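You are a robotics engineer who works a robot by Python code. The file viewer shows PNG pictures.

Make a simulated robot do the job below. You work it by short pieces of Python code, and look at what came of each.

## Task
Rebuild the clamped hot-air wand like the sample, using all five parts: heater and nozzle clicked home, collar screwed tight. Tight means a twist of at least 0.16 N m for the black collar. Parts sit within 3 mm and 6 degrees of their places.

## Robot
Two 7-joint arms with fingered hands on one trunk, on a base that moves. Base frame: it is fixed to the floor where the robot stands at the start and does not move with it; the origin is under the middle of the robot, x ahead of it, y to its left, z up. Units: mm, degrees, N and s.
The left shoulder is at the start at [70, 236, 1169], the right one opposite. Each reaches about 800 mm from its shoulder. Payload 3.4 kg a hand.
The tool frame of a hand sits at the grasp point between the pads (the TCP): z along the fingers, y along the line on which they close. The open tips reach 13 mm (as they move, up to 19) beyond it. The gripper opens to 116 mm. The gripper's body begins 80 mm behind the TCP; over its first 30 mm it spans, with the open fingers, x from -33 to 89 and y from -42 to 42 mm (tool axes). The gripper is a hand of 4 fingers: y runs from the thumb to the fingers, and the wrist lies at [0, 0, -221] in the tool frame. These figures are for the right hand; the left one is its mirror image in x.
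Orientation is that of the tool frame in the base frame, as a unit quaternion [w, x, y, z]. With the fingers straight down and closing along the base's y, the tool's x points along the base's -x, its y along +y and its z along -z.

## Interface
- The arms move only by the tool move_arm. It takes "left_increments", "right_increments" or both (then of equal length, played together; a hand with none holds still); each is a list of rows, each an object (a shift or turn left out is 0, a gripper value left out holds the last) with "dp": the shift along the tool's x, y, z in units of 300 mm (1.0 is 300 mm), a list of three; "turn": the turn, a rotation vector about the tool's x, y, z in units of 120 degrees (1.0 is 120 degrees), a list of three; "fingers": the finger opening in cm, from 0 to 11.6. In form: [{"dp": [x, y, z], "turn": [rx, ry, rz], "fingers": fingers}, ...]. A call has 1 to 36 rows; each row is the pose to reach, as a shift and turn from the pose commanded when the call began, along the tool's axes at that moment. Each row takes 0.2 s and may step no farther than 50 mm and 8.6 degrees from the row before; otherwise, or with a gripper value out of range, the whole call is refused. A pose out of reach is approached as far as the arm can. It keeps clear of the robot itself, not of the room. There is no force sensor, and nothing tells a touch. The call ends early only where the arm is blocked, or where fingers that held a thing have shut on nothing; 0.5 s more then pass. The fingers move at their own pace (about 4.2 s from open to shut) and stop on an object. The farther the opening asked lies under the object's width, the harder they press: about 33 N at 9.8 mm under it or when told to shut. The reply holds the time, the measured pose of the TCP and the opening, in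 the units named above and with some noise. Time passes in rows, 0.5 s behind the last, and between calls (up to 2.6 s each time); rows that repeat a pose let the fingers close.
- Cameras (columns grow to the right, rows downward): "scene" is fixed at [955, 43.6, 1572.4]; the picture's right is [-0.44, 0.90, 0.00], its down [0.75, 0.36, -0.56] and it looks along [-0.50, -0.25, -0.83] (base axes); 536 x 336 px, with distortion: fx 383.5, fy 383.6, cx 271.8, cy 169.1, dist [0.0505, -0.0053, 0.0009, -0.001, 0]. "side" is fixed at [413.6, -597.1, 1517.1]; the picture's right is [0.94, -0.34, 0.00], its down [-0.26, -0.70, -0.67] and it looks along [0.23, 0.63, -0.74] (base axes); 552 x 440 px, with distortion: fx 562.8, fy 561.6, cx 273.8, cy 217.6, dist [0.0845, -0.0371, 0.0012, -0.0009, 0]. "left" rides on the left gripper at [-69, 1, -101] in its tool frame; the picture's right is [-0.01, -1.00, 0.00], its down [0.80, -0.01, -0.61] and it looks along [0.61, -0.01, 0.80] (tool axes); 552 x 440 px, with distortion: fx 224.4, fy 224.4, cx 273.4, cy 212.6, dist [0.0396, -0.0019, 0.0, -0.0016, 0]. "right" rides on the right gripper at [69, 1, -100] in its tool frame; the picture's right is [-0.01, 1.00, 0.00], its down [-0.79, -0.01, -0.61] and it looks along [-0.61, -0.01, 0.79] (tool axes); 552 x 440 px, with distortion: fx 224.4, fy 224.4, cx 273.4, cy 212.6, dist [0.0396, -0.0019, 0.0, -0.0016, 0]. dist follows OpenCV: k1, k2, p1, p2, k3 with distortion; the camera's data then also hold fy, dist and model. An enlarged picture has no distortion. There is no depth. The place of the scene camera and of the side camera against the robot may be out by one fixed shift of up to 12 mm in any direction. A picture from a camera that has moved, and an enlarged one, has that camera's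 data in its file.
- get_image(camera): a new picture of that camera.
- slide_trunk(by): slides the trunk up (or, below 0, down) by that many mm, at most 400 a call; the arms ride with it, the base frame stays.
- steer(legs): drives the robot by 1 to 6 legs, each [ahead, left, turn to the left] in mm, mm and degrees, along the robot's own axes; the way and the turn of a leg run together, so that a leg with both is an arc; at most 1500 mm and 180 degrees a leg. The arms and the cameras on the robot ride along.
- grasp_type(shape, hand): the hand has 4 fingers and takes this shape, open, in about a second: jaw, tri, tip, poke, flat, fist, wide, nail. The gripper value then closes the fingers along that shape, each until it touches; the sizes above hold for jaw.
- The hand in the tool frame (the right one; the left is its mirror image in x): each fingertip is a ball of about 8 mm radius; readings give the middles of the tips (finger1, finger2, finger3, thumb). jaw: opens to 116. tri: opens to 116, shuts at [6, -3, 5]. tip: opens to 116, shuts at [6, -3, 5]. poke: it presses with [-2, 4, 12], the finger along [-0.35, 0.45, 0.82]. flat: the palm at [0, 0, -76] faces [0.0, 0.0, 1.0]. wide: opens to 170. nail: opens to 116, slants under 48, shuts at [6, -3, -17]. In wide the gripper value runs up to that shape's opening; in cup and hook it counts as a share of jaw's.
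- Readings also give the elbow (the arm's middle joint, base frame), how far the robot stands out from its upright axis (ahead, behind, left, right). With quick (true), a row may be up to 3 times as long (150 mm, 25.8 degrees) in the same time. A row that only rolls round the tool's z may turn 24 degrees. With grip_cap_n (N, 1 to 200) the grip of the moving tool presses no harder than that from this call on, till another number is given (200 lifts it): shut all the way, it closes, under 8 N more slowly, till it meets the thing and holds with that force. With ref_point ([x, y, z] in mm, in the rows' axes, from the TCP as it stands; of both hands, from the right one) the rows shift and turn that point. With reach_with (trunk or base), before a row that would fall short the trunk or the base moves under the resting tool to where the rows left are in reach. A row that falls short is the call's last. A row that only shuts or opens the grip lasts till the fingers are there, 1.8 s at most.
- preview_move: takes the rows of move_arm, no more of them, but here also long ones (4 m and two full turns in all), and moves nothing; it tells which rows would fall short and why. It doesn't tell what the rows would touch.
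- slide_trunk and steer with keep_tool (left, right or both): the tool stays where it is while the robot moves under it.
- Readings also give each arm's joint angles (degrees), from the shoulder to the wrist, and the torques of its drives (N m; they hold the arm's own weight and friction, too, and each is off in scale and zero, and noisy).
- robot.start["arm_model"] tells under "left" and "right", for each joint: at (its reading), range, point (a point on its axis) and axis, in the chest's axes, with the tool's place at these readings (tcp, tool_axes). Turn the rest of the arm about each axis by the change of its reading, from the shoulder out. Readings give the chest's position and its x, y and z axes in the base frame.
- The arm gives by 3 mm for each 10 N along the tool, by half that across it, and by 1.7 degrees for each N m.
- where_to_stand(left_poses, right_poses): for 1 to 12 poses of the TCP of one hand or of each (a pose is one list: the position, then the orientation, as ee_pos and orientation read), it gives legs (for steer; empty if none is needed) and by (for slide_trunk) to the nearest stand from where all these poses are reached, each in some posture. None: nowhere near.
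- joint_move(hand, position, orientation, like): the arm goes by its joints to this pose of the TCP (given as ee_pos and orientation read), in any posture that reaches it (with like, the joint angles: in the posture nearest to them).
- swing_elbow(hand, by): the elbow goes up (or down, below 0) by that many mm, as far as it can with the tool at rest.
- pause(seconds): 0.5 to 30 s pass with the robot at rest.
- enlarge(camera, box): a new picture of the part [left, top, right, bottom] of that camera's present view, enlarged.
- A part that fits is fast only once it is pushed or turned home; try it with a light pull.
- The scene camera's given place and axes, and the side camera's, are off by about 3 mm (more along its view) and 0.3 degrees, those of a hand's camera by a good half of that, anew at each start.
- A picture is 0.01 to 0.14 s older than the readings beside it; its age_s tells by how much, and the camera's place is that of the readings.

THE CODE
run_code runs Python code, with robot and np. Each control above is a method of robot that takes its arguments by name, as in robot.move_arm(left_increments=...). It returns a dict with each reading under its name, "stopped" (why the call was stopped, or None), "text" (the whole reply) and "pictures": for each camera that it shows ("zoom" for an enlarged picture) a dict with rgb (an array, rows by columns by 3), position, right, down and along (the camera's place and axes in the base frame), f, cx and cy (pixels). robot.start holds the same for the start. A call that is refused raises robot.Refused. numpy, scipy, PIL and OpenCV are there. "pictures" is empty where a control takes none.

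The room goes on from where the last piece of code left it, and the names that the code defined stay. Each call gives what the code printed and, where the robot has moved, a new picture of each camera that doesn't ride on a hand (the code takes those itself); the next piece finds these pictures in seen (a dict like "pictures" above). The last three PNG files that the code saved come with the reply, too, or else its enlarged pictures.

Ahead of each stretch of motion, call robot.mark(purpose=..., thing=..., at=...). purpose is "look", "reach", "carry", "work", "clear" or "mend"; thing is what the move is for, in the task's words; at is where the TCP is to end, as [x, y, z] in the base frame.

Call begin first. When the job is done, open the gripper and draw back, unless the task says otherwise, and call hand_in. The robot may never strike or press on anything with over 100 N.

Request:
begin()

```text
The code runs in /workdir/runs/start0.
time: 0.0
left_ee_pos: [442.5, 15.0, 1126.2]
left_orientation: [-0.001, 0.0, 1.0, 0.001]
left_opening: 115.6
left_shape: jaw
left_fingertips: [[-18.4, 66.5, 5.0], [19.1, 65.8, 5.3], [18.5, -65.8, 5.2], [-18.9, -65.8, 5.4]]
left_joint angles: [109.9, 16.3, -82.5, 84.9, -71.7, 104.2, -17.9]
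left_joint torques: [10.79, 0.94, 4.53, -1.32, -0.11, -0.05, -0.02]
left_elbow: [321.9, 285.2, 1266.1]
right_ee_pos: [371.6, -251.9, 1067.0]
right_orientation: [-0.001, 0.0, 1.0, 0.001]
right_opening: 116.2
right_shape: jaw
right_fingertips: [[18.7, 66.2, 5.5], [-19.3, 66.6, 5.1], [-19.2, -65.6, 4.5], [18.7, -65.8, 5.0]]
right_joint angles: [-18.5, 123.7, 33.9, 124.1, 122.7, -81.3, -43.1]
right_joint torques: [6.83, 4.48, 5.1, -2.7, 0.0, -0.04, 0.0]
right_elbow: [143.6, -453.4, 1318.4]
trunk travel left (down, up): [-676.0, 264.0]
robot x, y, heading: [-0.3, 1.8, 0.2]
stands out: [537.0, 263.0, 349.0, 533.0]
chest position: [2.6, -0.9, 1169.6]
chest axes: [[1.0, 0.0, -0.0025], [0.0, 1.0, 0.001], [0.0025, -0.001, 1.0]]
at 0 s; pictures: scene, side
```

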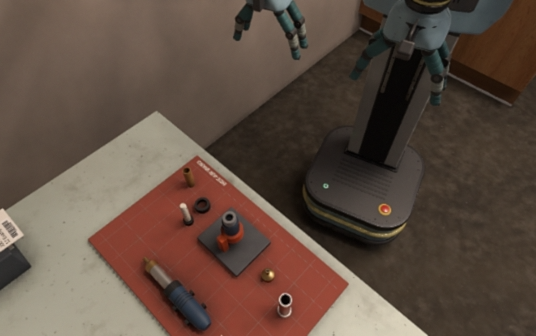

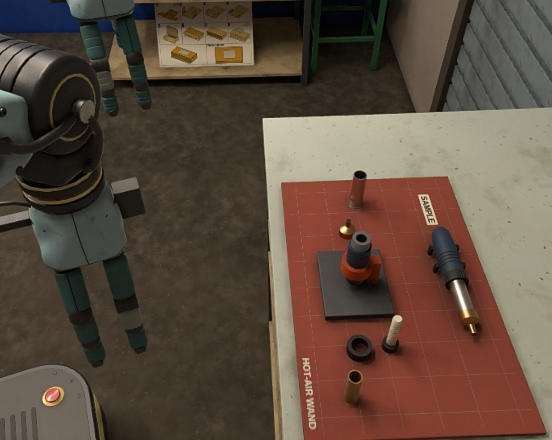

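```python
from PIL import Image
import json
print(robot.start.keys())
print(robot.start['text'])
for k,v in robot.start['pictures'].items():
    print(k,{a:b for a,b in v.items() if a!='rgb'})
def save(p,name):
    Image.fromarray(p['rgb']).save(name)
Z={}
def zoom(cam,box,name=None):
    r=robot.enlarge(camera=cam,box=box)
    p=r['pictures']['zoom']
    if name:
        Z[name]=p; save(p,name+'.png')
    return p
p=zoom('side',[290,150,510,420],'s0')
print({a:b for a,b in p.items() if a!='rgb'},p['rgb'].shape)
p=zoom('scene',[120,150,320,336],'c0')
print(robot.start['arm_model'])
```

```text
dict_keys(['stopped', 'text', 'time', 'left_ee_pos', 'left_orientation', 'left_opening', 'left_shape', 'left_fingertips', 'left_joint angles', 'left_joint torques', 'left_elbow', 'right_ee_pos', 'right_orientation', 'right_opening', 'right_shape', 'right_fingertips', 'right_joint angles', 'right_joint torques', 'right_elbow', 'trunk travel left (down, up)', 'robot x, y, heading', 'stands out', 'chest position', 'chest axes', 'pictures', 'arm_model'])
time: 0.0
left_ee_pos: [442.5, 15.0, 1126.2]
left_orientation: [-0.001, 0.0, 1.0, 0.001]
left_opening: 115.6
left_shape: jaw
left_fingertips: [[-18.4, 66.5, 5.0], [19.1, 65.8, 5.3], [18.5, -65.8, 5.2], [-18.9, -65.8, 5.4]]
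left_joint angles: [109.9, 16.3, -82.5, 84.9, -71.7, 104.2, -17.9]
left_joint torques: [10.79, 0.94, 4.53, -1.32, -0.11, -0.05, -0.02]
left_elbow: [321.9, 285.2, 1266.1]
right_ee_pos: [371.6, -251.9, 1067.0]
right_orientation: [-0.001, 0.0, 1.0, 0.001]
right_opening: 116.2
right_shape: jaw
right_fingertips: [[18.7, 66.2, 5.5], [-19.3, 66.6, 5.1], [-19.2, -65.6, 4.5], [18.7, -65.8, 5.0]]
right_joint angles: [-18.5, 123.7, 33.9, 124.1, 122.7, -81.3, -43.1]
right_joint torques: [6.83, 4.48, 5.1, -2.7, 0.0, -0.04, 0.0]
right_elbow: [143.6, -453.4, 1318.4]
trunk travel left (down, up): [-676.0, 264.0]
robot x, y, heading: [-0.3, 1.8, 0.2]
stands out: [537.0, 263.0, 349.0, 533.0]
chest position: [2.6, -0.9, 1169.6]
chest axes: [[1.0, 0.0, -0.0025], [0.0, 1.0, 0.001], [0.0025, -0.001, 1.0]]
scene {'position': array([ 955. ,   43.6, 1572.4]), 'right': array([-0.4398,  0.8981,  0.    ]), 'down': array([ 0.7453,  0.3649, -0.5581]), 'along': array([-0.5012, -0.2454, -0.8298]), 'f': 383.5, 'cx': 271.8, 'cy': 169.1, 'fy': 383.6, 'dist': array([ 0.0505, -0.0053,  0.0009, -0.001 ,  0.    ]), 'model': 'radial', 'age_s': 0.06}
right {'position': array([ 304. , -250.9, 1168. ]), 'right': array([0.0095, 1.    , 0.0019]), 'down': array([ 0.7956, -0.0087,  0.6058]), 'along': array([ 0.6057, -0.0044, -0.7957]), 'f': 224.4, 'cx': 273.4, 'cy': 212.6, 'fy': 224.4, 'dist': array([ 0.0396, -0.0019,  0.    , -0.0016,  0.    ]), 'model': 'radial', 'age_s': 0.022}
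left {'position': array([ 510.5,   15.9, 1227.5]), 'right': array([ 0.0083, -1.    , -0.002 ]), 'down': array([-0.7945, -0.0078,  0.6072]), 'along': array([-0.6072, -0.0035, -0.7945]), 'f': 224.4, 'cx': 273.4, 'cy': 212.6, 'fy': 224.4, 'dist': array([ 0.0396, -0.0019,  0.    , -0.0016,  0.    ]), 'model': 'radial', 'age_s': 0.051}
side {'position': array([ 413.6, -597.1, 1517.1]), 'right': array([ 0.9386, -0.345 ,  0.    ]), 'down': array([-0.2559, -0.6961, -0.6708]), 'along': array([ 0.2314,  0.6296, -0.7417]), 'f': 562.8, 'cx': 273.8, 'cy': 217.6, 'fy': 561.6, 'dist': array([ 0.0845, -0.0371,  0.0012, -0.0009,  0.    ]), 'model': 'radial', 'age_s': 0.075}
{'position': array([ 413.6, -597.1, 1517.1]), 'right': array([ 0.9386, -0.345 ,  0.    ]), 'down': array([-0.2559, -0.6961, -0.6708]), 'along': array([ 0.2314,  0.6296, -0.7417]), 'f': 929.3, 'cx': 95.5, 'cy': 111.6, 'age_s': 0.075} (443, 552, 3)
{'left': {'at': [109.92, 16.34, -82.5, 84.86, -71.67, 104.22, -17.9], 'range': [[-66.0, 170.0], [-23.0, 147.0], [-147.0, 147.0], [2.0, 144.0], [-164.0, 164.0], [-115.0, 115.0], [-172.0, 172.0]], 'point': [[67.1, 170.3, 0.1], [67.1, 237.2, 0.0], [141.0, 260.3, 27.0], [319.8, 287.0, 96.3], [373.9, 207.9, 129.2], [435.2, 17.6, 180.3], [435.4, 17.5, 125.3]], 'axis': [[0.0, -1.0, 0.001], [-0.343, 0.0009, 0.9393], [-0.9014, -0.2816, -0.3289], [0.3746, -0.1262, -0.9186], [-0.297, 0.9222, -0.2478], [0.9516, 0.3074, 0.0035], [-0.004, 0.001, 1.0]], 'slides': [False, False, False, False, False, False, False], 'tcp': [436.1, 17.3, -41.1], 'tool_axes': [[-1.0, -0.0001, -0.004], [-0.0001, 1.0, -0.001], [0.004, -0.001, -1.0]]}, 'right': {'at': [-18.49, 123.7, 33.85, 124.11, 122.68, -81.35, -43.13], 'range': [[-66.0, 170.0], [-23.0, 147.0], [-147.0, 147.0], [2.0, 144.0], [-164.0, 164.0], [-115.0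, 115.0], [-172.0, 172.0]], 'point': [[67.1, -168.1, 0.4], [67.1, -235.0, 0.5], [81.4, -303.2, 43.8], [141.6, -453.5, 149.9], [226.4, -398.1, 150.8], [365.8, -249.1, 120.2], [366.0, -249.1, 65.2]], 'axis': [[0.0, -1.0, 0.001], [-0.9492, 0.0003, 0.3147], [0.1746, -0.8314, 0.5275], [-0.3113, 0.4616, 0.8307], [0.6755, 0.7223, -0.1482], [0.7307, -0.6827, 0.0032], [0.0039, -0.0005, -1.0]], 'slides': [False, False, False, False, False, False, False], 'tcp': [366.7, -249.2, -101.2], 'tool_axes': [[-1.0, -0.0012, -0.0039], [-0.0012, 1.0, -0.0005], [0.0039, -0.0005, -1.0]]}}
at 0 s; pictures: s0.png, c0.png
```

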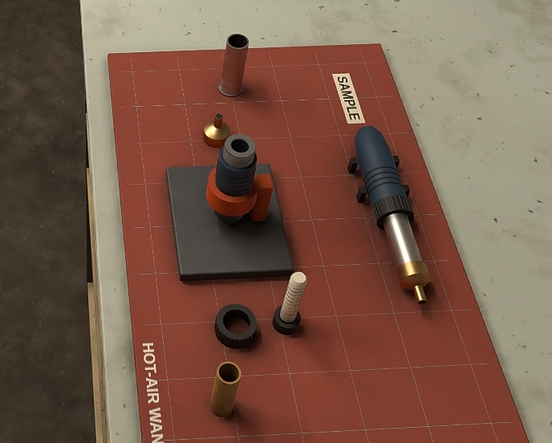

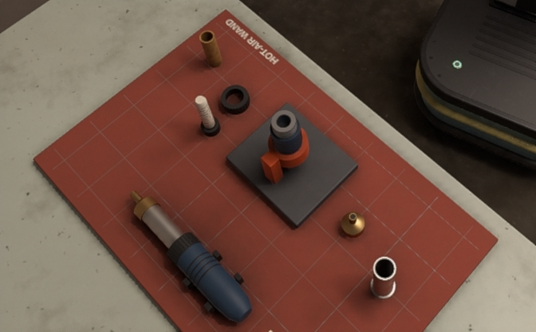

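```python
p=zoom('side',[330,300,430,410],'s1')
p=zoom('side',[315,210,405,300],'s2')
p=zoom('side',[315,160,405,250],'s3')
```

```text
at 0 s; pictures: s1.png, s2.png, s3.png
```

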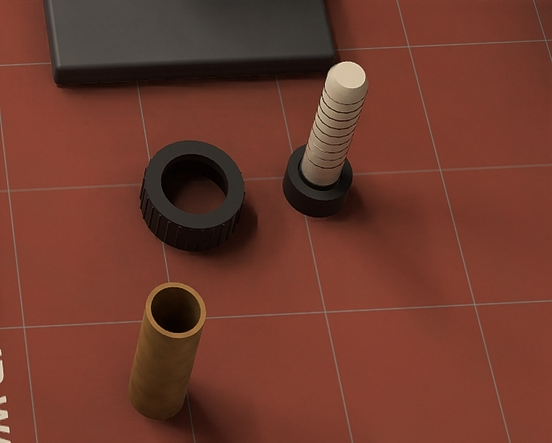

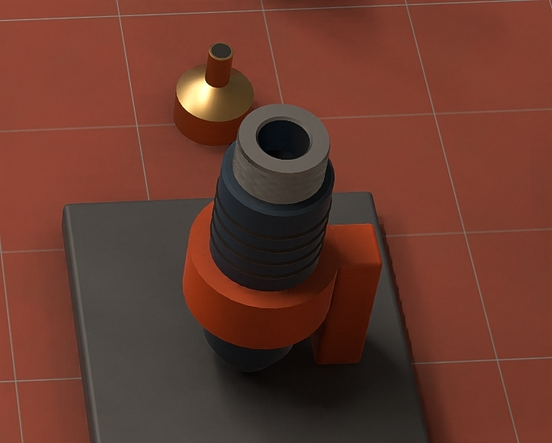

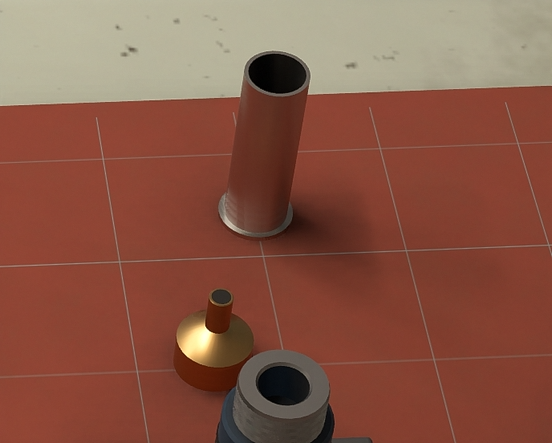

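```python
p=zoom('side',[410,220,510,345],'s4')
p=zoom('scene',[160,160,250,235],'c1')
p=zoom('scene',[190,200,280,260],'c2')
```

```text
at 0 s; pictures: s4.png, c1.png, c2.png
```

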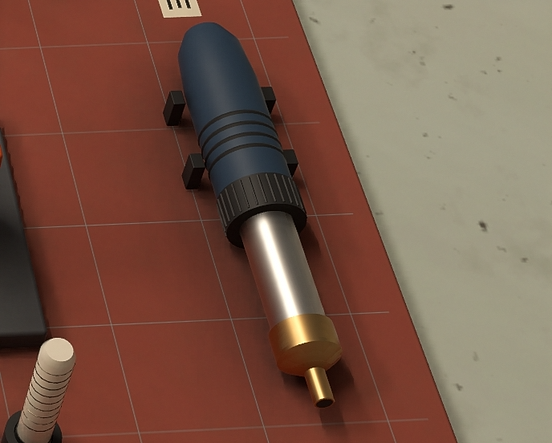

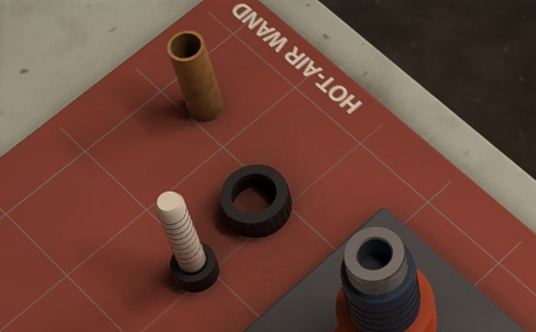

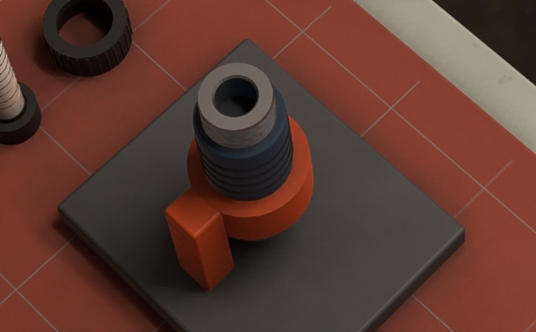

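```python
p=zoom('scene',[235,260,325,325],'c3')
p=zoom('scene',[130,250,230,336],'c4')
a=np.hstack([robot.start['pictures']['left']['rgb'],robot.start['pictures']['right']['rgb']])
Image.fromarray(a).save('h0.png')
```

```text
at 0 s; pictures: c3.png, c4.png, h0.png
```

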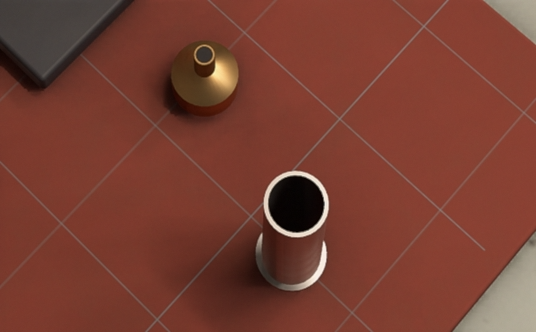

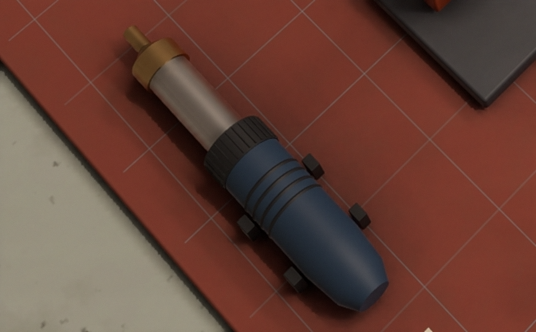

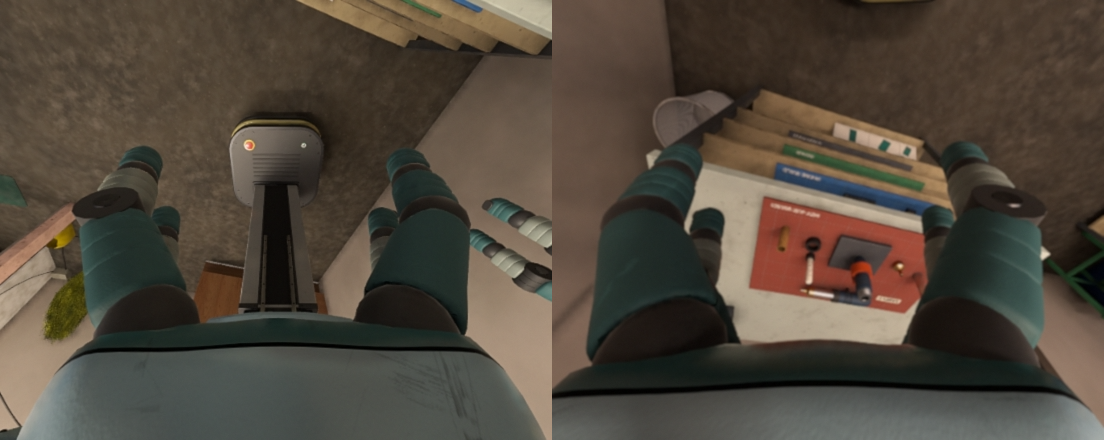

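```python
import cv2
def ray(p,u,v):
    if 'dist' in p and p.get('dist') is not None:
        K=np.array([[p['f'],0,p['cx']],[0,p.get('fy',p['f']),p['cy']],[0,0,1]])
        x,y=cv2.undistortPoints(np.array([[[u,v]]],float),K,np.array(p['dist'],float))[0,0]
    else:
        x=(u-p['cx'])/p['f']; y=(v-p['cy'])/p['f']
    d=x*np.array(p['right'])+y*np.array(p['down'])+np.array(p['along'])
    return np.array(p['position'],float),d/np.linalg.norm(d)
def proj(p,X):
    X=np.atleast_2d(np.array(X,float))-p['position']
    c=np.stack([X@p['right'],X@p['down'],X@p['along']],1)
    if 'dist' in p and p.get('dist') is not None:
        K=np.array([[p['f'],0,p['cx']],[0,p.get('fy',p['f']),p['cy']],[0,0,1]])
        uv,_=cv2.projectPoints(c,np.zeros(3),np.zeros(3),K,np.array(p['dist'],float))
        return uv[:,0]
    return np.stack([p['f']*c[:,0]/c[:,2]+p['cx'],p['f']*c[:,1]/c[:,2]+p['cy']],1)
def tri(*obs):
    A=np.zeros((3,3));b=np.zeros(3);R=[]
    for p,u,v in obs:
        o,d=ray(p,u,v);M=np.eye(3)-np.outer(d,d);A+=M;b+=M@o;R.append((o,M))
    X=np.linalg.solve(A,b)
    return X,[round(float(np.linalg.norm(M@(X-o))),2) for o,M in R]
def onz(p,u,v,z):
    o,d=ray(p,u,v);return o+d*(z-o[2])/d[2]
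np.set_printoptions(precision=2,suppress=True)
for n,a,b in [('heater',('s1',346,76),('c1',169,202)),('collar',('s1',193,183),('c1',254,194)),('sleeve',('s1',176,309),('c1',185,46)),('wand',('s2',284,138),('c2',236,95)),('nozzle',('s2',220,51),('c3',204,55)),('tube',('s3',277,73),('c3',296,204)),('flange',('s3',256,209),('c3',291,256)),('platecorner',('s2',66,207),('c2',463,232)),('platecorner2',('s2',372,194),('c3',43,79))]:
    print(n,tri((Z[a[0]],a[1],a[2]),(Z[b[0]],b[1],b[2])))
print({k:(v['f'],v['rgb'].shape) for k,v in Z.items()})
```

```text
heater (array([ 699.53, -281.98,  885.72]), [0.02, 0.02])
collar (array([ 656.43, -273.24,  829.66]), [0.11, 0.11])
sleeve (array([ 617.63, -330.06,  872.29]), [0.25, 0.25])
wand (array([ 697.18, -171.76,  926.02]), [0.69, 0.69])
nozzle (array([732.43, -74.55, 846.69]), [0.28, 0.28])
tube (array([776.13, -17.69, 882.  ]), [0.46, 0.46])
flange (array([776.66, -17.2 , 815.76]), [0.34, 0.34])
platecorner (array([ 668.38, -100.49,  823.81]), [0.32, 0.32])
platecorner2 (array([ 761.7 , -129.63,  824.72]), [1.04, 1.04])
{'s0': (929.3, (443, 552, 3)), 'c0': (690.7, (332, 536, 3)), 's1': (2290.8, (443, 552, 3)), 's2': (2769.5, (443, 552, 3)), 's3': (2764.5, (443, 552, 3)), 's4': (2006.4, (443, 552, 3)), 'c1': (1699.4, (332, 536, 3)), 'c2': (2128.2, (332, 536, 3)), 'c3': (1991.2, (332, 536, 3)), 'c4': (1497.7, (332, 536, 3))}
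at 0 s; pictures: none, as the robot has not moved
```

```python
P0={'heater':[699.5,-282,850],'collar':[656.4,-273.2,822],'sleeve':[617.6,-330,843],'wand':[697.2,-171.8,910],'nozzle':[732.4,-74.5,830],'tube':[776.3,-17.5,848]}
CAM={k:robot.start['pictures'][k] for k in ['scene','side']}
def zoom_at(cam,X,name=None,w=None):
    u,v=proj(CAM[cam],X)[0]
    W,H=(552,440) if cam=='side' else (536,336)
    if w is None: w=W/7
    h=w*H/W
    l=min(max(u-w/2,0),W-w); t=min(max(v-h/2,0),H-h)
    return zoom(cam,[int(round(l)),int(round(t)),int(round(l+w)),int(round(t+h))],name)
def zoom(cam,box,name=None):
    r=robot.enlarge(camera=cam,box=box)
    p=r['pictures']['zoom']
    if name: Z[name]=p
    return p
for k,X in P0.items():
    for cam in ['side','scene']:
        p=zoom_at(cam,X,k+'_'+cam,w=70)
        print(k,cam,p['f'],p['rgb'].shape)
def pair(k,s=1.5):
    a=Z[k+'_side']['rgb'];b=Z[k+'_scene']['rgb']
    im=np.zeros((max(a.shape[0],b.shape[0]),a.shape[1]+b.shape[1],3),np.uint8)
    im[:a.shape[0],:a.shape[1]]=a;im[:b.shape[0],a.shape[1]:]=b
    return im
def gam(a,g=0.6): return (255*(a/255.)**g).astype(np.uint8)
Image.fromarray(gam(np.vstack([pair('heater'),pair('wand')]))).save('a.png')
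Image.fromarray(gam(np.vstack([pair('sleeve'),pair('tube')]))).save('b.png')
Image.fromarray(gam(np.vstack([pair('collar'),pair('nozzle')]))).save('c.png')
```

```text
heater side 4469.4 (443, 552, 3)
heater scene 2898.9 (332, 536, 3)
collar side 4464.2 (443, 552, 3)
collar scene 2893.6 (332, 536, 3)
sleeve side 4469.4 (443, 552, 3)
sleeve scene 2898.9 (332, 536, 3)
wand side 4443.8 (443, 552, 3)
wand scene 2898.9 (332, 536, 3)
nozzle side 4443.8 (443, 552, 3)
nozzle scene 2920.4 (332, 536, 3)
tube side 4450.2 (443, 552, 3)
tube scene 2947.7 (332, 536, 3)
at 0 s; pictures: a.png, b.png, c.png
```

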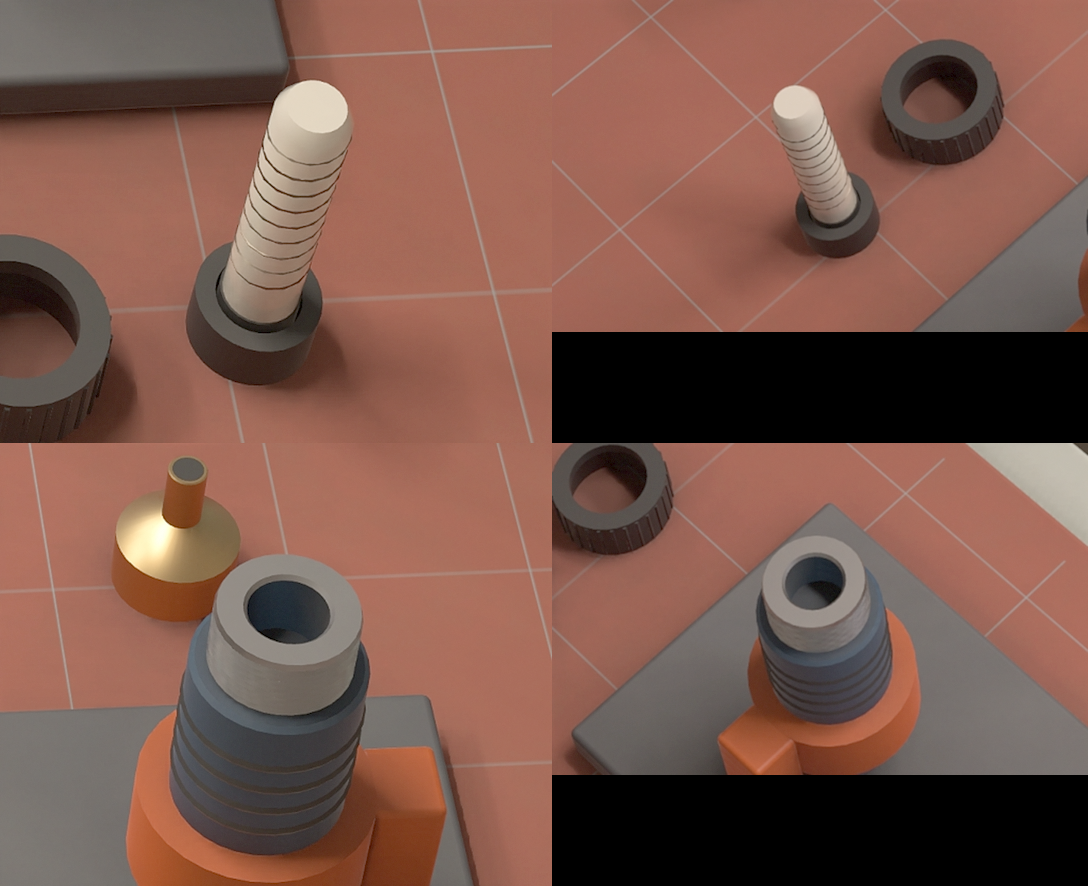

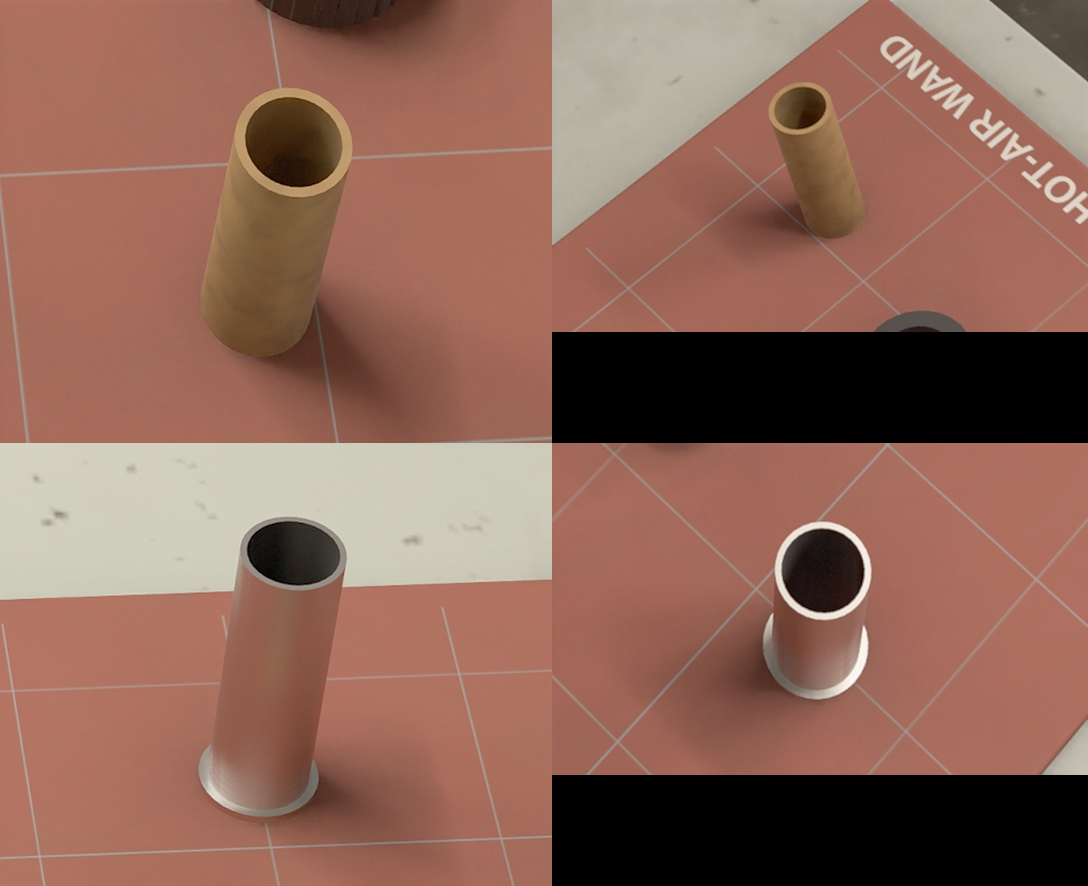

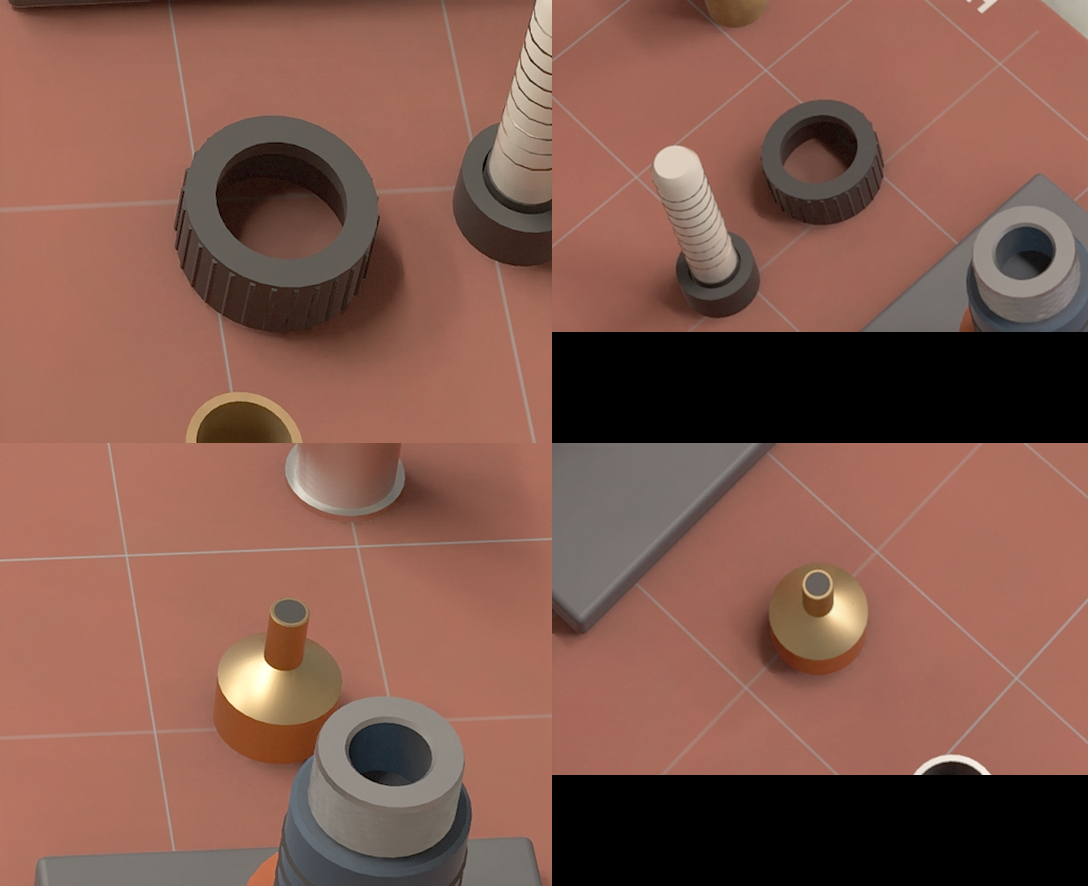

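```python
from scipy import ndimage as ndi, optimize as opt
from PIL import ImageDraw
def circ(c,r,th,n=(0,0,1)):
    n=np.array(n,float);n/=np.linalg.norm(n)
    a=np.cross([0,1,0],n);a/=np.linalg.norm(a);b=np.cross(n,a)
    return np.array(c)+r*(np.outer(np.cos(th),a)+np.outer(np.sin(th),b))
def edge_pts(p,c,r,arc=None,search=5,N=72,n=(0,0,1),thr=2.0):
    # arc: 'front' / 'back' / None, or (a0,a1) deg relative to the camera direction
    d=np.array(p['position'])-np.array(c);a0=np.arctan2(d[1],d[0])
    if arc is None: th=np.linspace(0,2*np.pi,N,endpoint=False)
    elif arc=='front': th=a0+np.radians(np.linspace(-80,80,N))
    elif arc=='back': th=a0+np.radians(np.linspace(100,260,N))
    else: th=a0+np.radians(np.linspace(arc[0],arc[1],N))
    uv=proj(p,circ(c,r,th,n));uv2=proj(p,circ(c,r,th+1e-3,n))
    t=uv2-uv;t/=np.linalg.norm(t,axis=1)[:,None];nn=np.stack([t[:,1],-t[:,0]],1)
    im=ndi.gaussian_filter(255*(p['rgb']/255.)**0.6,(0.8,0.8,0))
    s=np.arange(-search,search+.01,0.25);out=[]
    for q,m in zip(uv,nn):
        pts=q+np.outer(s,m)
        pr=np.stack([ndi.map_coordinates(im[...,k],[pts[:,1],pts[:,0]],order=1) for k in range(3)],1)
        g=ndi.gaussian_filter1d(np.linalg.norm(np.gradient(pr,0.25,axis=0),axis=1),2)
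        i=np.argmax(g)
        if 0<i<len(s)-1 and g[i]>thr: out.append(pts[i])
    return np.array(out)
def res_circle(p,pts,c,r):
    o=np.array(p['position'])
    D=np.array([ray(p,*q)[1] for q in pts])
    X=o+D*((c[2]-o[2])/D[:,2])[:,None]
    return np.linalg.norm(X[:,:2]-np.array(c[:2]),axis=1)-r
def fit_circle(ps,c,r,arc=None,search=5,fix=(),it=3):
    x=np.array(list(c)+[r],float);free=[i for i in range(4) if i not in fix]
    for k in range(it):
        E=[edge_pts(p,x[:3],x[3],arc,search if k==0 else min(search,3)) for p in ps]
        def f(y):
            z=x.copy();z[free]=y
            return np.concatenate([res_circle(p,e,z[:3],z[3]) for p,e in zip(ps,E) if len(e)])
        s=opt.least_squares(f,x[free],loss='cauchy',f_scale=0.15);x[free]=s.x
    return x,round(float(np.median(np.abs(s.fun))),3),[len(e) for e in E]
def both(k): return [Z[k+'_side'],Z[k+'_scene']]
F={}
for nm,k,c,r,arc in [('wand_out','wand',[697.2,-171.8,926],12.8,None),('wand_in','wand',[697.2,-171.8,925],7.4,'back'),
  ('sleeve_out','sleeve',[617.6,-330,872.3],9.6,None),('sleeve_in','sleeve',[617.6,-330,872.3],7.8,None),
  ('tube_out','tube',[776.1,-17.7,882],11.2,None),('tube_in','tube',[776.1,-17.7,882],9.8,None),
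  ('collar_out','collar',[656.4,-273.2,829.7],17.2,None),('collar_in','collar',[656.4,-273.2,829.7],11.7,None),
  ('heater_top','heater',[699.5,-282,885.7],5,None),('nozzle_top','nozzle',[732.4,-74.5,846.7],3.3,None),('nozzle_sh','nozzle',[732.4,-74.5,826],12.7,'front'),('flange','tube',[776.4,-17.4,815],13.2,(-110,110))]:
    F[nm]=fit_circle(both(k),c,r,arc,search=4);print(nm,F[nm])
```

```text
wand_out (array([ 696.98, -171.52,  925.94,   12.66]), 0.039, [38, 71])
wand_in (array([ 697.05, -171.44,  925.27,    7.2 ]), 0.035, [46, 67])
sleeve_out (array([ 617.1 , -329.85,  872.26,    9.14]), 0.043, [29, 70])
sleeve_in (array([ 617.12, -329.88,  872.29,    7.43]), 0.035, [29, 72])
tube_out (array([775.67, -17.57, 882.12,  11.08]), 0.026, [28, 72])
tube_in (array([776.45, -18.06, 881.91,   9.57]), 0.02, [72, 29])
collar_out (array([ 656.24, -273.52,  830.12,   16.6 ]), 0.074, [47, 67])
collar_in (array([ 656.27, -273.51,  830.21,   11.28]), 0.051, [39, 71])
heater_top (array([ 699.65, -282.23,  886.89,    5.09]), 0.044, [36, 59])
nozzle_top (array([732.45, -74.53, 846.53,   3.51]), 0.139, [57, 64])
nozzle_sh (array([732.66, -74.46, 825.71,  12.27]), 0.094, [62, 67])
flange (array([776.63, -17.47, 815.4 ,  13.  ]), 0.033, [72, 36])
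at 0 s; pictures: none, as the robot has not moved
```

```python
def overlay(p,circles,s=2,g=0.6):
    im=Image.fromarray(gam(p['rgb'],g)).resize((p['rgb'].shape[1]*s,p['rgb'].shape[0]*s),Image.BICUBIC);d=ImageDraw.Draw(im)
    for cc in circles:
        c,r=cc[:3],cc[3]
        uv=(proj(p,circ(c,r,np.linspace(0,2*np.pi,90),cc[4:7] if len(cc)>4 else (0,0,1)))+0.5)*s-0.5
        for q in uv: d.point(tuple(q),fill=(0,255,0))
    return im
G={}
for nm in F:
    k=nm.split('_')[0] if nm!='flange' else 'tube'
    arc={'wand_in':'back','nozzle_sh':'front','flange':(-110,110)}.get(nm)
    o=[]
    for cam in ['side','scene']:
        p=Z[k+'_'+cam]
        x,e,n=fit_circle([p],F[nm][0][:3],F[nm][0][3],arc,search=5,fix=(2,),it=5)
        x,e,n=fit_circle([p],x[:3],x[3],arc,search=5,fix=(2,),it=5)
        G[nm,cam]=x;o.append((p,*proj(p,x[:3])[0]))
        print(nm,cam,x,e,n)
    print('   ',tri(*o))
pr=robot.start['pictures']['right']
print(proj(pr,[P0[k] for k in P0]))
p=zoom('right',[220,220,320,300],'r0');save(p,'a.png')
p=zoom('right',[290,240,380,312],'r1');save(p,'b.png')
```

```text
wand_out side [ 697.74 -172.    925.94   12.58] 0.017 [71]
wand_out scene [ 696.98 -171.51  925.94   12.65] 0.032 [72]
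    (array([ 697.37, -171.74,  925.96]), [0.44, 0.44])
wand_in side [ 697.67 -172.12  925.27    7.21] 0.007 [72]
wand_in scene [ 697.03 -171.46  925.27    7.17] 0.021 [67]
    (array([ 697.36, -171.75,  925.15]), [0.45, 0.45])
sleeve_out side [ 617.59 -330.33  872.26    9.09] 0.018 [72]
sleeve_out scene [ 617.1  -329.84  872.26    9.14] 0.034 [70]
    (array([ 617.33, -330.07,  872.15]), [0.34, 0.34])
sleeve_in side [ 617.6  -330.33  872.29    7.5 ] 0.011 [72]
sleeve_in scene [ 617.11 -329.86  872.29    7.44] 0.039 [72]
    (array([ 617.34, -330.09,  872.19]), [0.34, 0.34])
tube_out side [775.5  -18.09 882.12  10.28] 0.123 [59]
tube_out scene [775.67 -17.56 882.12  11.08] 0.024 [72]
    (array([775.65, -17.64, 881.65]), [0.09, 0.09])
tube_in side [776.46 -18.07 881.91   9.57] 0.01 [72]
tube_in scene [775.6  -17.6  881.91   9.5 ] 0.025 [72]
    (array([776.03, -17.86, 882.01]), [0.47, 0.47])
collar_out side [ 656.68 -273.81  830.12   16.56] 0.034 [67]
collar_out scene [ 656.19 -273.48  830.12   16.61] 0.048 [69]
    (array([ 656.43, -273.63,  830.1 ]), [0.29, 0.29])
collar_in side [ 656.67 -273.87  830.21   11.28] 0.018 [72]
collar_in scene [ 656.24 -273.48  830.21   11.28] 0.042 [71]
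    (array([ 656.45, -273.65,  830.12]), [0.28, 0.28])
heater_top side [ 700.24 -282.45  886.89    5.02] 0.015 [60]
heater_top scene [ 699.63 -282.21  886.89    5.1 ] 0.037 [60]
    (array([ 699.92, -282.32,  886.99]), [0.3, 0.3])
nozzle_top side [732.7  -74.91 846.53   3.68] 0.075 [60]
nozzle_top scene [732.44 -74.45 846.53   3.48] 0.069 [65]
    (array([732.59, -74.6 , 846.31]), [0.23, 0.23])
nozzle_sh side [733.2  -74.27 825.71  12.76] 0.017 [72]
nozzle_sh scene [731.9  -74.51 825.71  12.89] 0.03 [72]
    (array([732.5 , -74.61, 826.51]), [0.41, 0.41])
flange side [776.66 -17.47 815.4   13.01] 0.019 [72]
flange scene [775.52 -17.53 815.4   13.1 ] 0.025 [72]
    (array([776.02, -17.71, 815.99]), [0.4, 0.4])
[[260.61 268.45]
 [264.38 245.2 ]
 [234.94 239.31]
 [315.28 291.97]
 [350.27 270.16]
 [372.99 288.18]]
at 0 s; pictures: a.png, b.png
```

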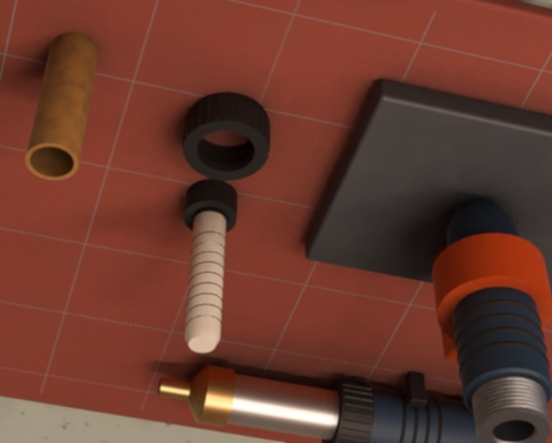

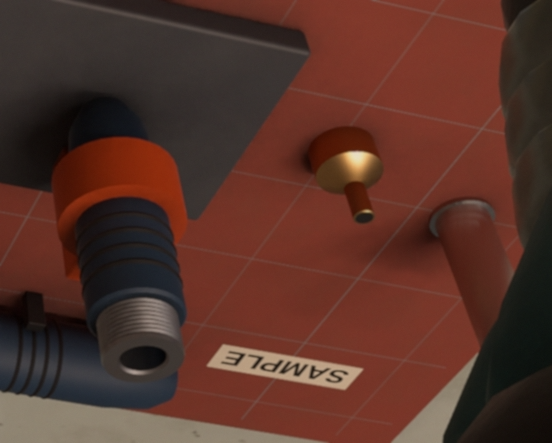

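```python
T={'wand':[697.37,-171.75,925.96],'sleeve':[617.33,-330.08,872.17],'tube':[776.03,-17.8,882.0],'collar':[656.44,-273.64,830.1],'heater':[699.92,-282.32,887.0],'nozzle':[732.55,-74.6,846.4]}
for k,pn,u,v in [('sleeve','r0',52,161),('collar','r0',227,151),('heater','r0',202,343),('wand','r1',142,356),('nozzle','r1',364,216)]:
    p=Z[pn];o,d=ray(p,u,v);X=np.array(T[k]);e=o+d*((X-o)@d)-X
    print(k,proj(p,X),(u,v),e,d)
# bottoms
for k,r,z in [('sleeve',9.1,814),('collar',16.6,814),('nozzle',12.8,814),('tube',13.05,814),('heater',11.7,814),('heater',11.7,824),('wand',13,912)]:
    for cam in ['side','scene']:
        c=list(T[k][:2])+[z]; 
        c[0]+= 0.35 if cam=='side' else -0.35; c[1]+=-0.25 if cam=='side' else 0.25
        print(k,cam,fit_circle([Z[k+'_'+cam]],c,r,'front',search=6,fix=(0,1),it=4))
r=robot.start
print(proj(CAM['side'],[r['left_ee_pos'],r['right_ee_pos']]),proj(CAM['scene'],[r['left_ee_pos'],r['right_ee_pos']]))
save(zoom('side',[60,290,170,378],'fs'),'a.png')
save(zoom('scene',[225,5,320,65],'fc'),'b.png')
save(zoom('side',[80,55,170,127],'fs2'),'c.png')
```

```text
sleeve [[ 70.13 167.15]] (52, 161) [-2.38 -6.1  -0.74] [ 0.71 -0.19 -0.68]
collar [[242.55 156.02]] (227, 151) [-1.67 -6.1  -1.2 ] [ 0.72 -0.06 -0.69]
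heater [[218.59 349.16]] (202, 343) [-1.72 -6.27 -1.57] [ 0.81 -0.08 -0.58]
wand [[163.1  366.27]] (142, 356) [-0.78 -6.24 -3.11] [ 0.84  0.16 -0.52]
nozzle [[381.91 222.27]] (364, 216) [ 0.08 -5.88 -2.98] [ 0.76  0.3  -0.58]
sleeve side (array([ 617.68, -330.33,  814.03,    8.92]), 0.108, [69])
sleeve scene (array([ 616.98, -329.83,  813.85,    9.01]), 0.048, [70])
collar side (array([ 656.79, -273.89,  814.24,   16.59]), 0.052, [65])
collar scene (array([ 656.09, -273.39,  814.23,   16.57]), 0.083, [70])
nozzle side (array([732.9 , -74.85, 814.15,  12.79]), 0.026, [57])
nozzle scene (array([732.2 , -74.35, 814.23,  12.8 ]), 0.031, [70])
tube side (array([776.38, -18.05, 816.03,  12.99]), 0.048, [72])
tube scene (array([775.68, -17.55, 815.94,  13.08]), 0.038, [72])
heater side (array([ 700.27, -282.57,  814.77,   11.26]), 0.087, [65])
heater scene (array([ 699.57, -282.07,  813.33,   10.78]), 0.05, [72])
heater side (array([ 700.27, -282.57,  819.25,   11.5 ]), 0.177, [18])
heater scene (array([ 699.57, -282.07,  825.95,   11.2 ]), 0.097, [69])
wand side (array([ 697.72, -172.  ,  912.68,   12.97]), 0.019, [72])
wand scene (array([ 697.02, -171.5 ,  912.61,   13.03]), 0.032, [72])
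[[120.23  75.16]
 [107.47 293.43]] [[393.3   81.86]
 [267.43  41.06]]
at 0 s; pictures: a.png, b.png, c.png
```

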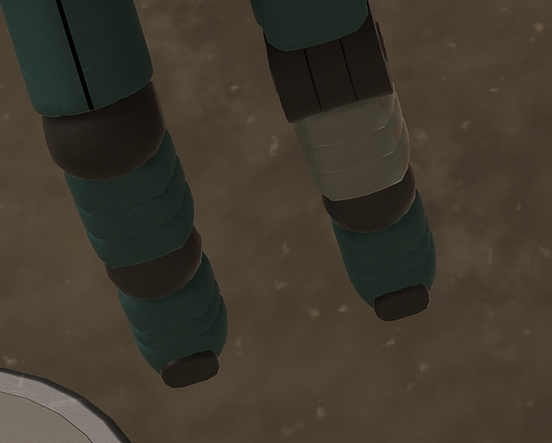

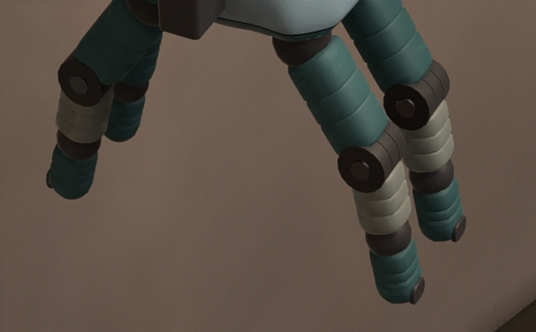

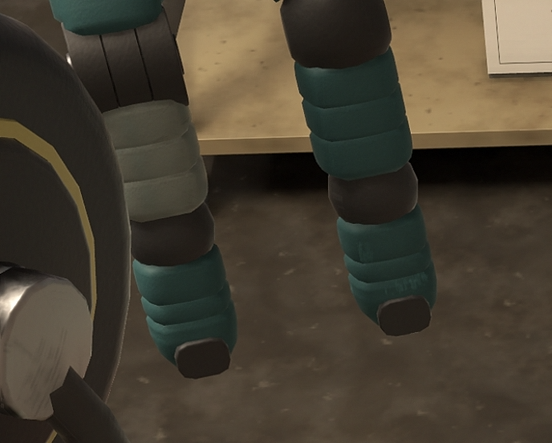

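```python
sc,sd=CAM['scene'],CAM['side']
print('table edge',[onz(sc,u,v,811) for u,v in [(157,112),(300,229),(425,333)]],[onz(sd,u,v,811) for u,v in [(263,119),(277,438)]])
print('base',[onz(sc,u,v,200) for u,v in [(304,195),(315,215),(350,231),(392,239),(410,222)]])
pr=robot.start['pictures']['right']
print('shelves?',[onz(pr,u,v,100) for u,v in [(210,92),(370,140)]])
q=[0,0,1,0]
poses=[[716,-178,1060]+q,[716,-178,930]+q,[719,-288,875]+q,[636,-336,860]+q,[795,-24,870]+q,[795,-24,1000]+q,[751,-80,825]+q,[656,-280,828]+q]
print(robot.where_to_stand(right_poses=poses))
# hole depth and heater width
for cam in ['side','scene']:
    c=[697.72,-172.0] if cam=='side' else [697.02,-171.5]
    for z in [905,908,911,914]:
        print(cam,z,proj(Z['wand_'+cam],np.array(c+[z])-7.2*np.append((CAM[cam]['position'][:2]-c)/np.linalg.norm(CAM[cam]['position'][:2]-c),0)))
overlay(Z['wand_side'],[[697.72,-172,912,7.2],[697.72,-172,925.3,7.2]],g=0.45).save('a.png')
overlay(Z['heater_side'],[[700.25,-282.5,884,6.8],[700.25,-282.5,825,6.8],[700.25,-282.5,825,11.2],[700.25,-282.5,814,11.2]]).save('b.png')
```

```text
table edge [array([ 465.1 , -533.83,  811.  ]), array([608.41, -58.19, 811.  ]), array([696.69, 230.53, 811.  ])] [array([705.8, 260.6, 811. ]), array([ 510.67, -344.7 ,  811.  ])]
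base [array([ 183.21, -186.44,  200.  ]), array([ 248.27, -110.63,  200.  ]), array([252.35,  37.43, 200.  ]), array([212.83, 191.81, 200.  ]), array([111.88, 234.59, 200.  ])]
shelves? [array([ 477.74, -516.34,  100.  ]), array([687.19, 208.23, 100.  ])]
{'stopped': None, 'text': 'legs: [[300.0, 75.0, 0.0]]\nby: 0.0', 'legs': [[300.0, 75.0, 0.0]], 'by': 0.0, 'pictures': {}}
side 905 [[280.11 211.39]]
side 908 [[282.03 200.65]]
side 911 [[283.96 189.85]]
side 914 [[285.91 178.99]]
scene 905 [[263.91 150.62]]
scene 908 [[262.84 145.31]]
scene 911 [[261.75 139.96]]
scene 914 [[260.66 134.57]]
at 0 s; pictures: scene, side, a.png, b.png
```

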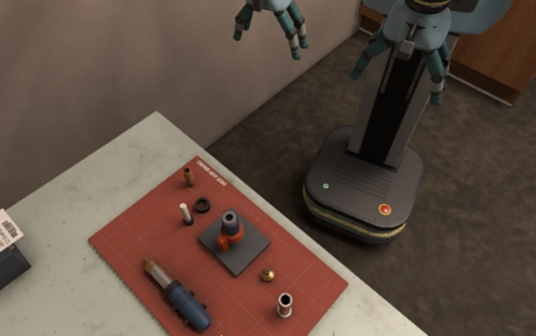

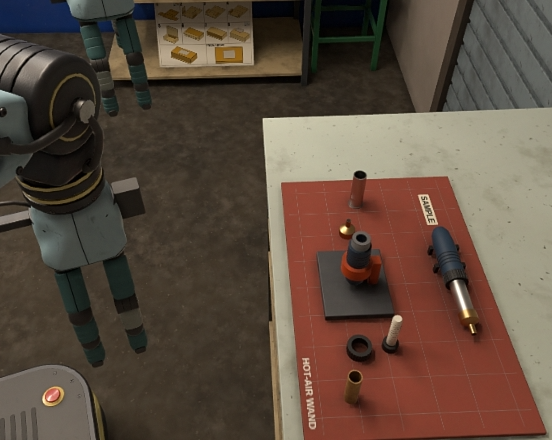

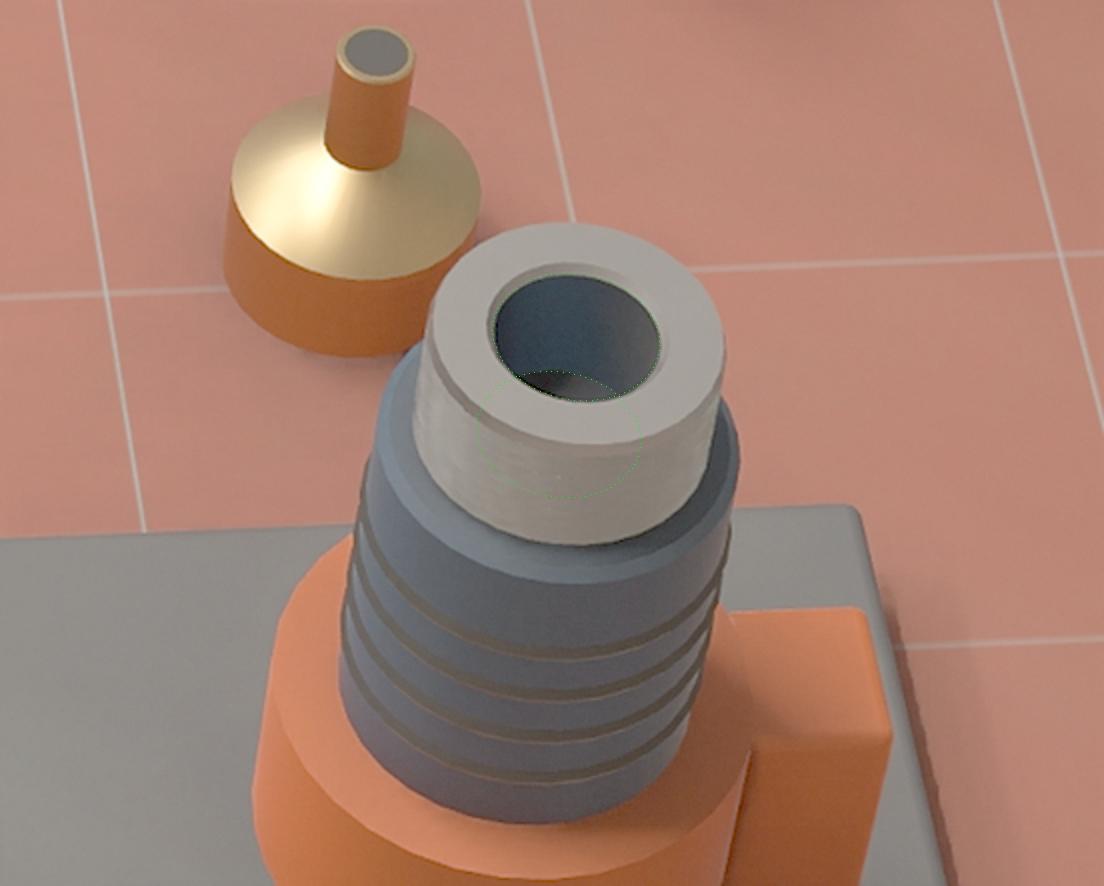

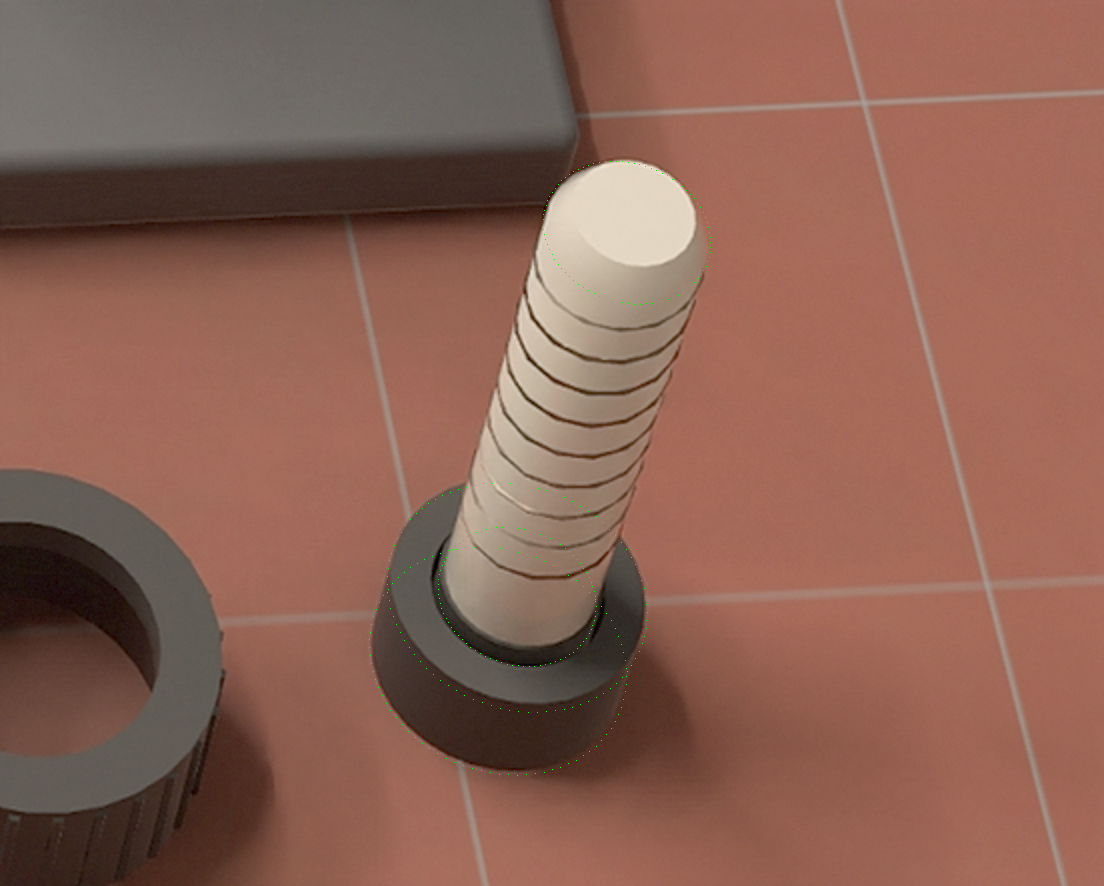

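```python
from scipy.spatial.transform import Rotation as Rot
def show(r,keys=('time','stopped','right_ee_pos','right_orientation','right_opening','right_shape','right_fingertips','right_joint angles','right_joint torques','right_elbow','chest position')):
    for k in keys: print(k,r.get(k))
robot.mark(purpose='reach',thing='heater',at=[719,-288,872])
r=robot.steer(legs=[[260,140,0]])
print(r['text'])
if not r['stopped']:
    r=robot.grasp_type(shape='tri',hand='right');show(r)
```

```text
time: 2.8
left_ee_pos: [703.7, 151.6, 1125.2]
left_orientation: [-0.001, 0.0, 1.0, 0.001]
left_opening: 115.6
left_shape: jaw
left_fingertips: [[-18.4, 66.5, 5.0], [19.1, 65.8, 5.3], [18.5, -65.8, 5.2], [-18.9, -65.8, 5.4]]
left_joint angles: [109.9, 16.3, -82.5, 84.8, -71.7, 104.3, -17.9]
left_joint torques: [10.63, 1.27, 4.33, -1.52, -0.13, -0.03, -0.02]
left_elbow: [587.8, 424.1, 1266.1]
right_ee_pos: [634.2, -114.9, 1065.9]
right_orientation: [-0.001, 0.0, 1.0, 0.001]
right_opening: 116.2
right_shape: jaw
right_fingertips: [[18.7, 66.2, 5.5], [-19.3, 66.6, 5.1], [-19.2, -65.6, 4.5], [18.7, -65.8, 5.0]]
right_joint angles: [-18.4, 123.6, 33.8, 124.1, 122.7, -81.5, -43.2]
right_joint torques: [6.26, 4.86, 5.17, -2.91, 0.0, 0.06, -0.04]
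right_elbow: [405.4, -318.2, 1315.6]
trunk travel left (down, up): [-676.0, 264.0]
robot x, y, heading: [262.8, 140.8, -0.3]
stands out: [537.0, 263.0, 349.0, 533.0]
chest position: [264.9, 134.9, 1169.1]
chest axes: [[1.0, -0.0001, -0.002], [0.0001, 1.0, 0.0011], [0.002, -0.0011, 1.0]]
time 3.7
stopped None
right_ee_pos [634.5, -114.8, 1066.3]
right_orientation [-0.001, 0.0, 1.0, 0.001]
right_opening 116.2
right_shape tri
right_fingertips [[18.7, 66.2, 5.5], [-19.3, 66.6, 5.1], [-19.2, -65.6, 4.5], [18.7, -65.8, 5.0]]
right_joint angles [-18.4, 123.6, 33.8, 124.1, 122.7, -81.4, -43.2]
right_joint torques [6.61, 4.77, 5.11, -2.61, 0.01, -0.03, 0.0]
right_elbow [405.4, -318.2, 1315.6]
chest position [265.6, 136.2, 1169.7]
at 4 s; pictures: scene, side
```

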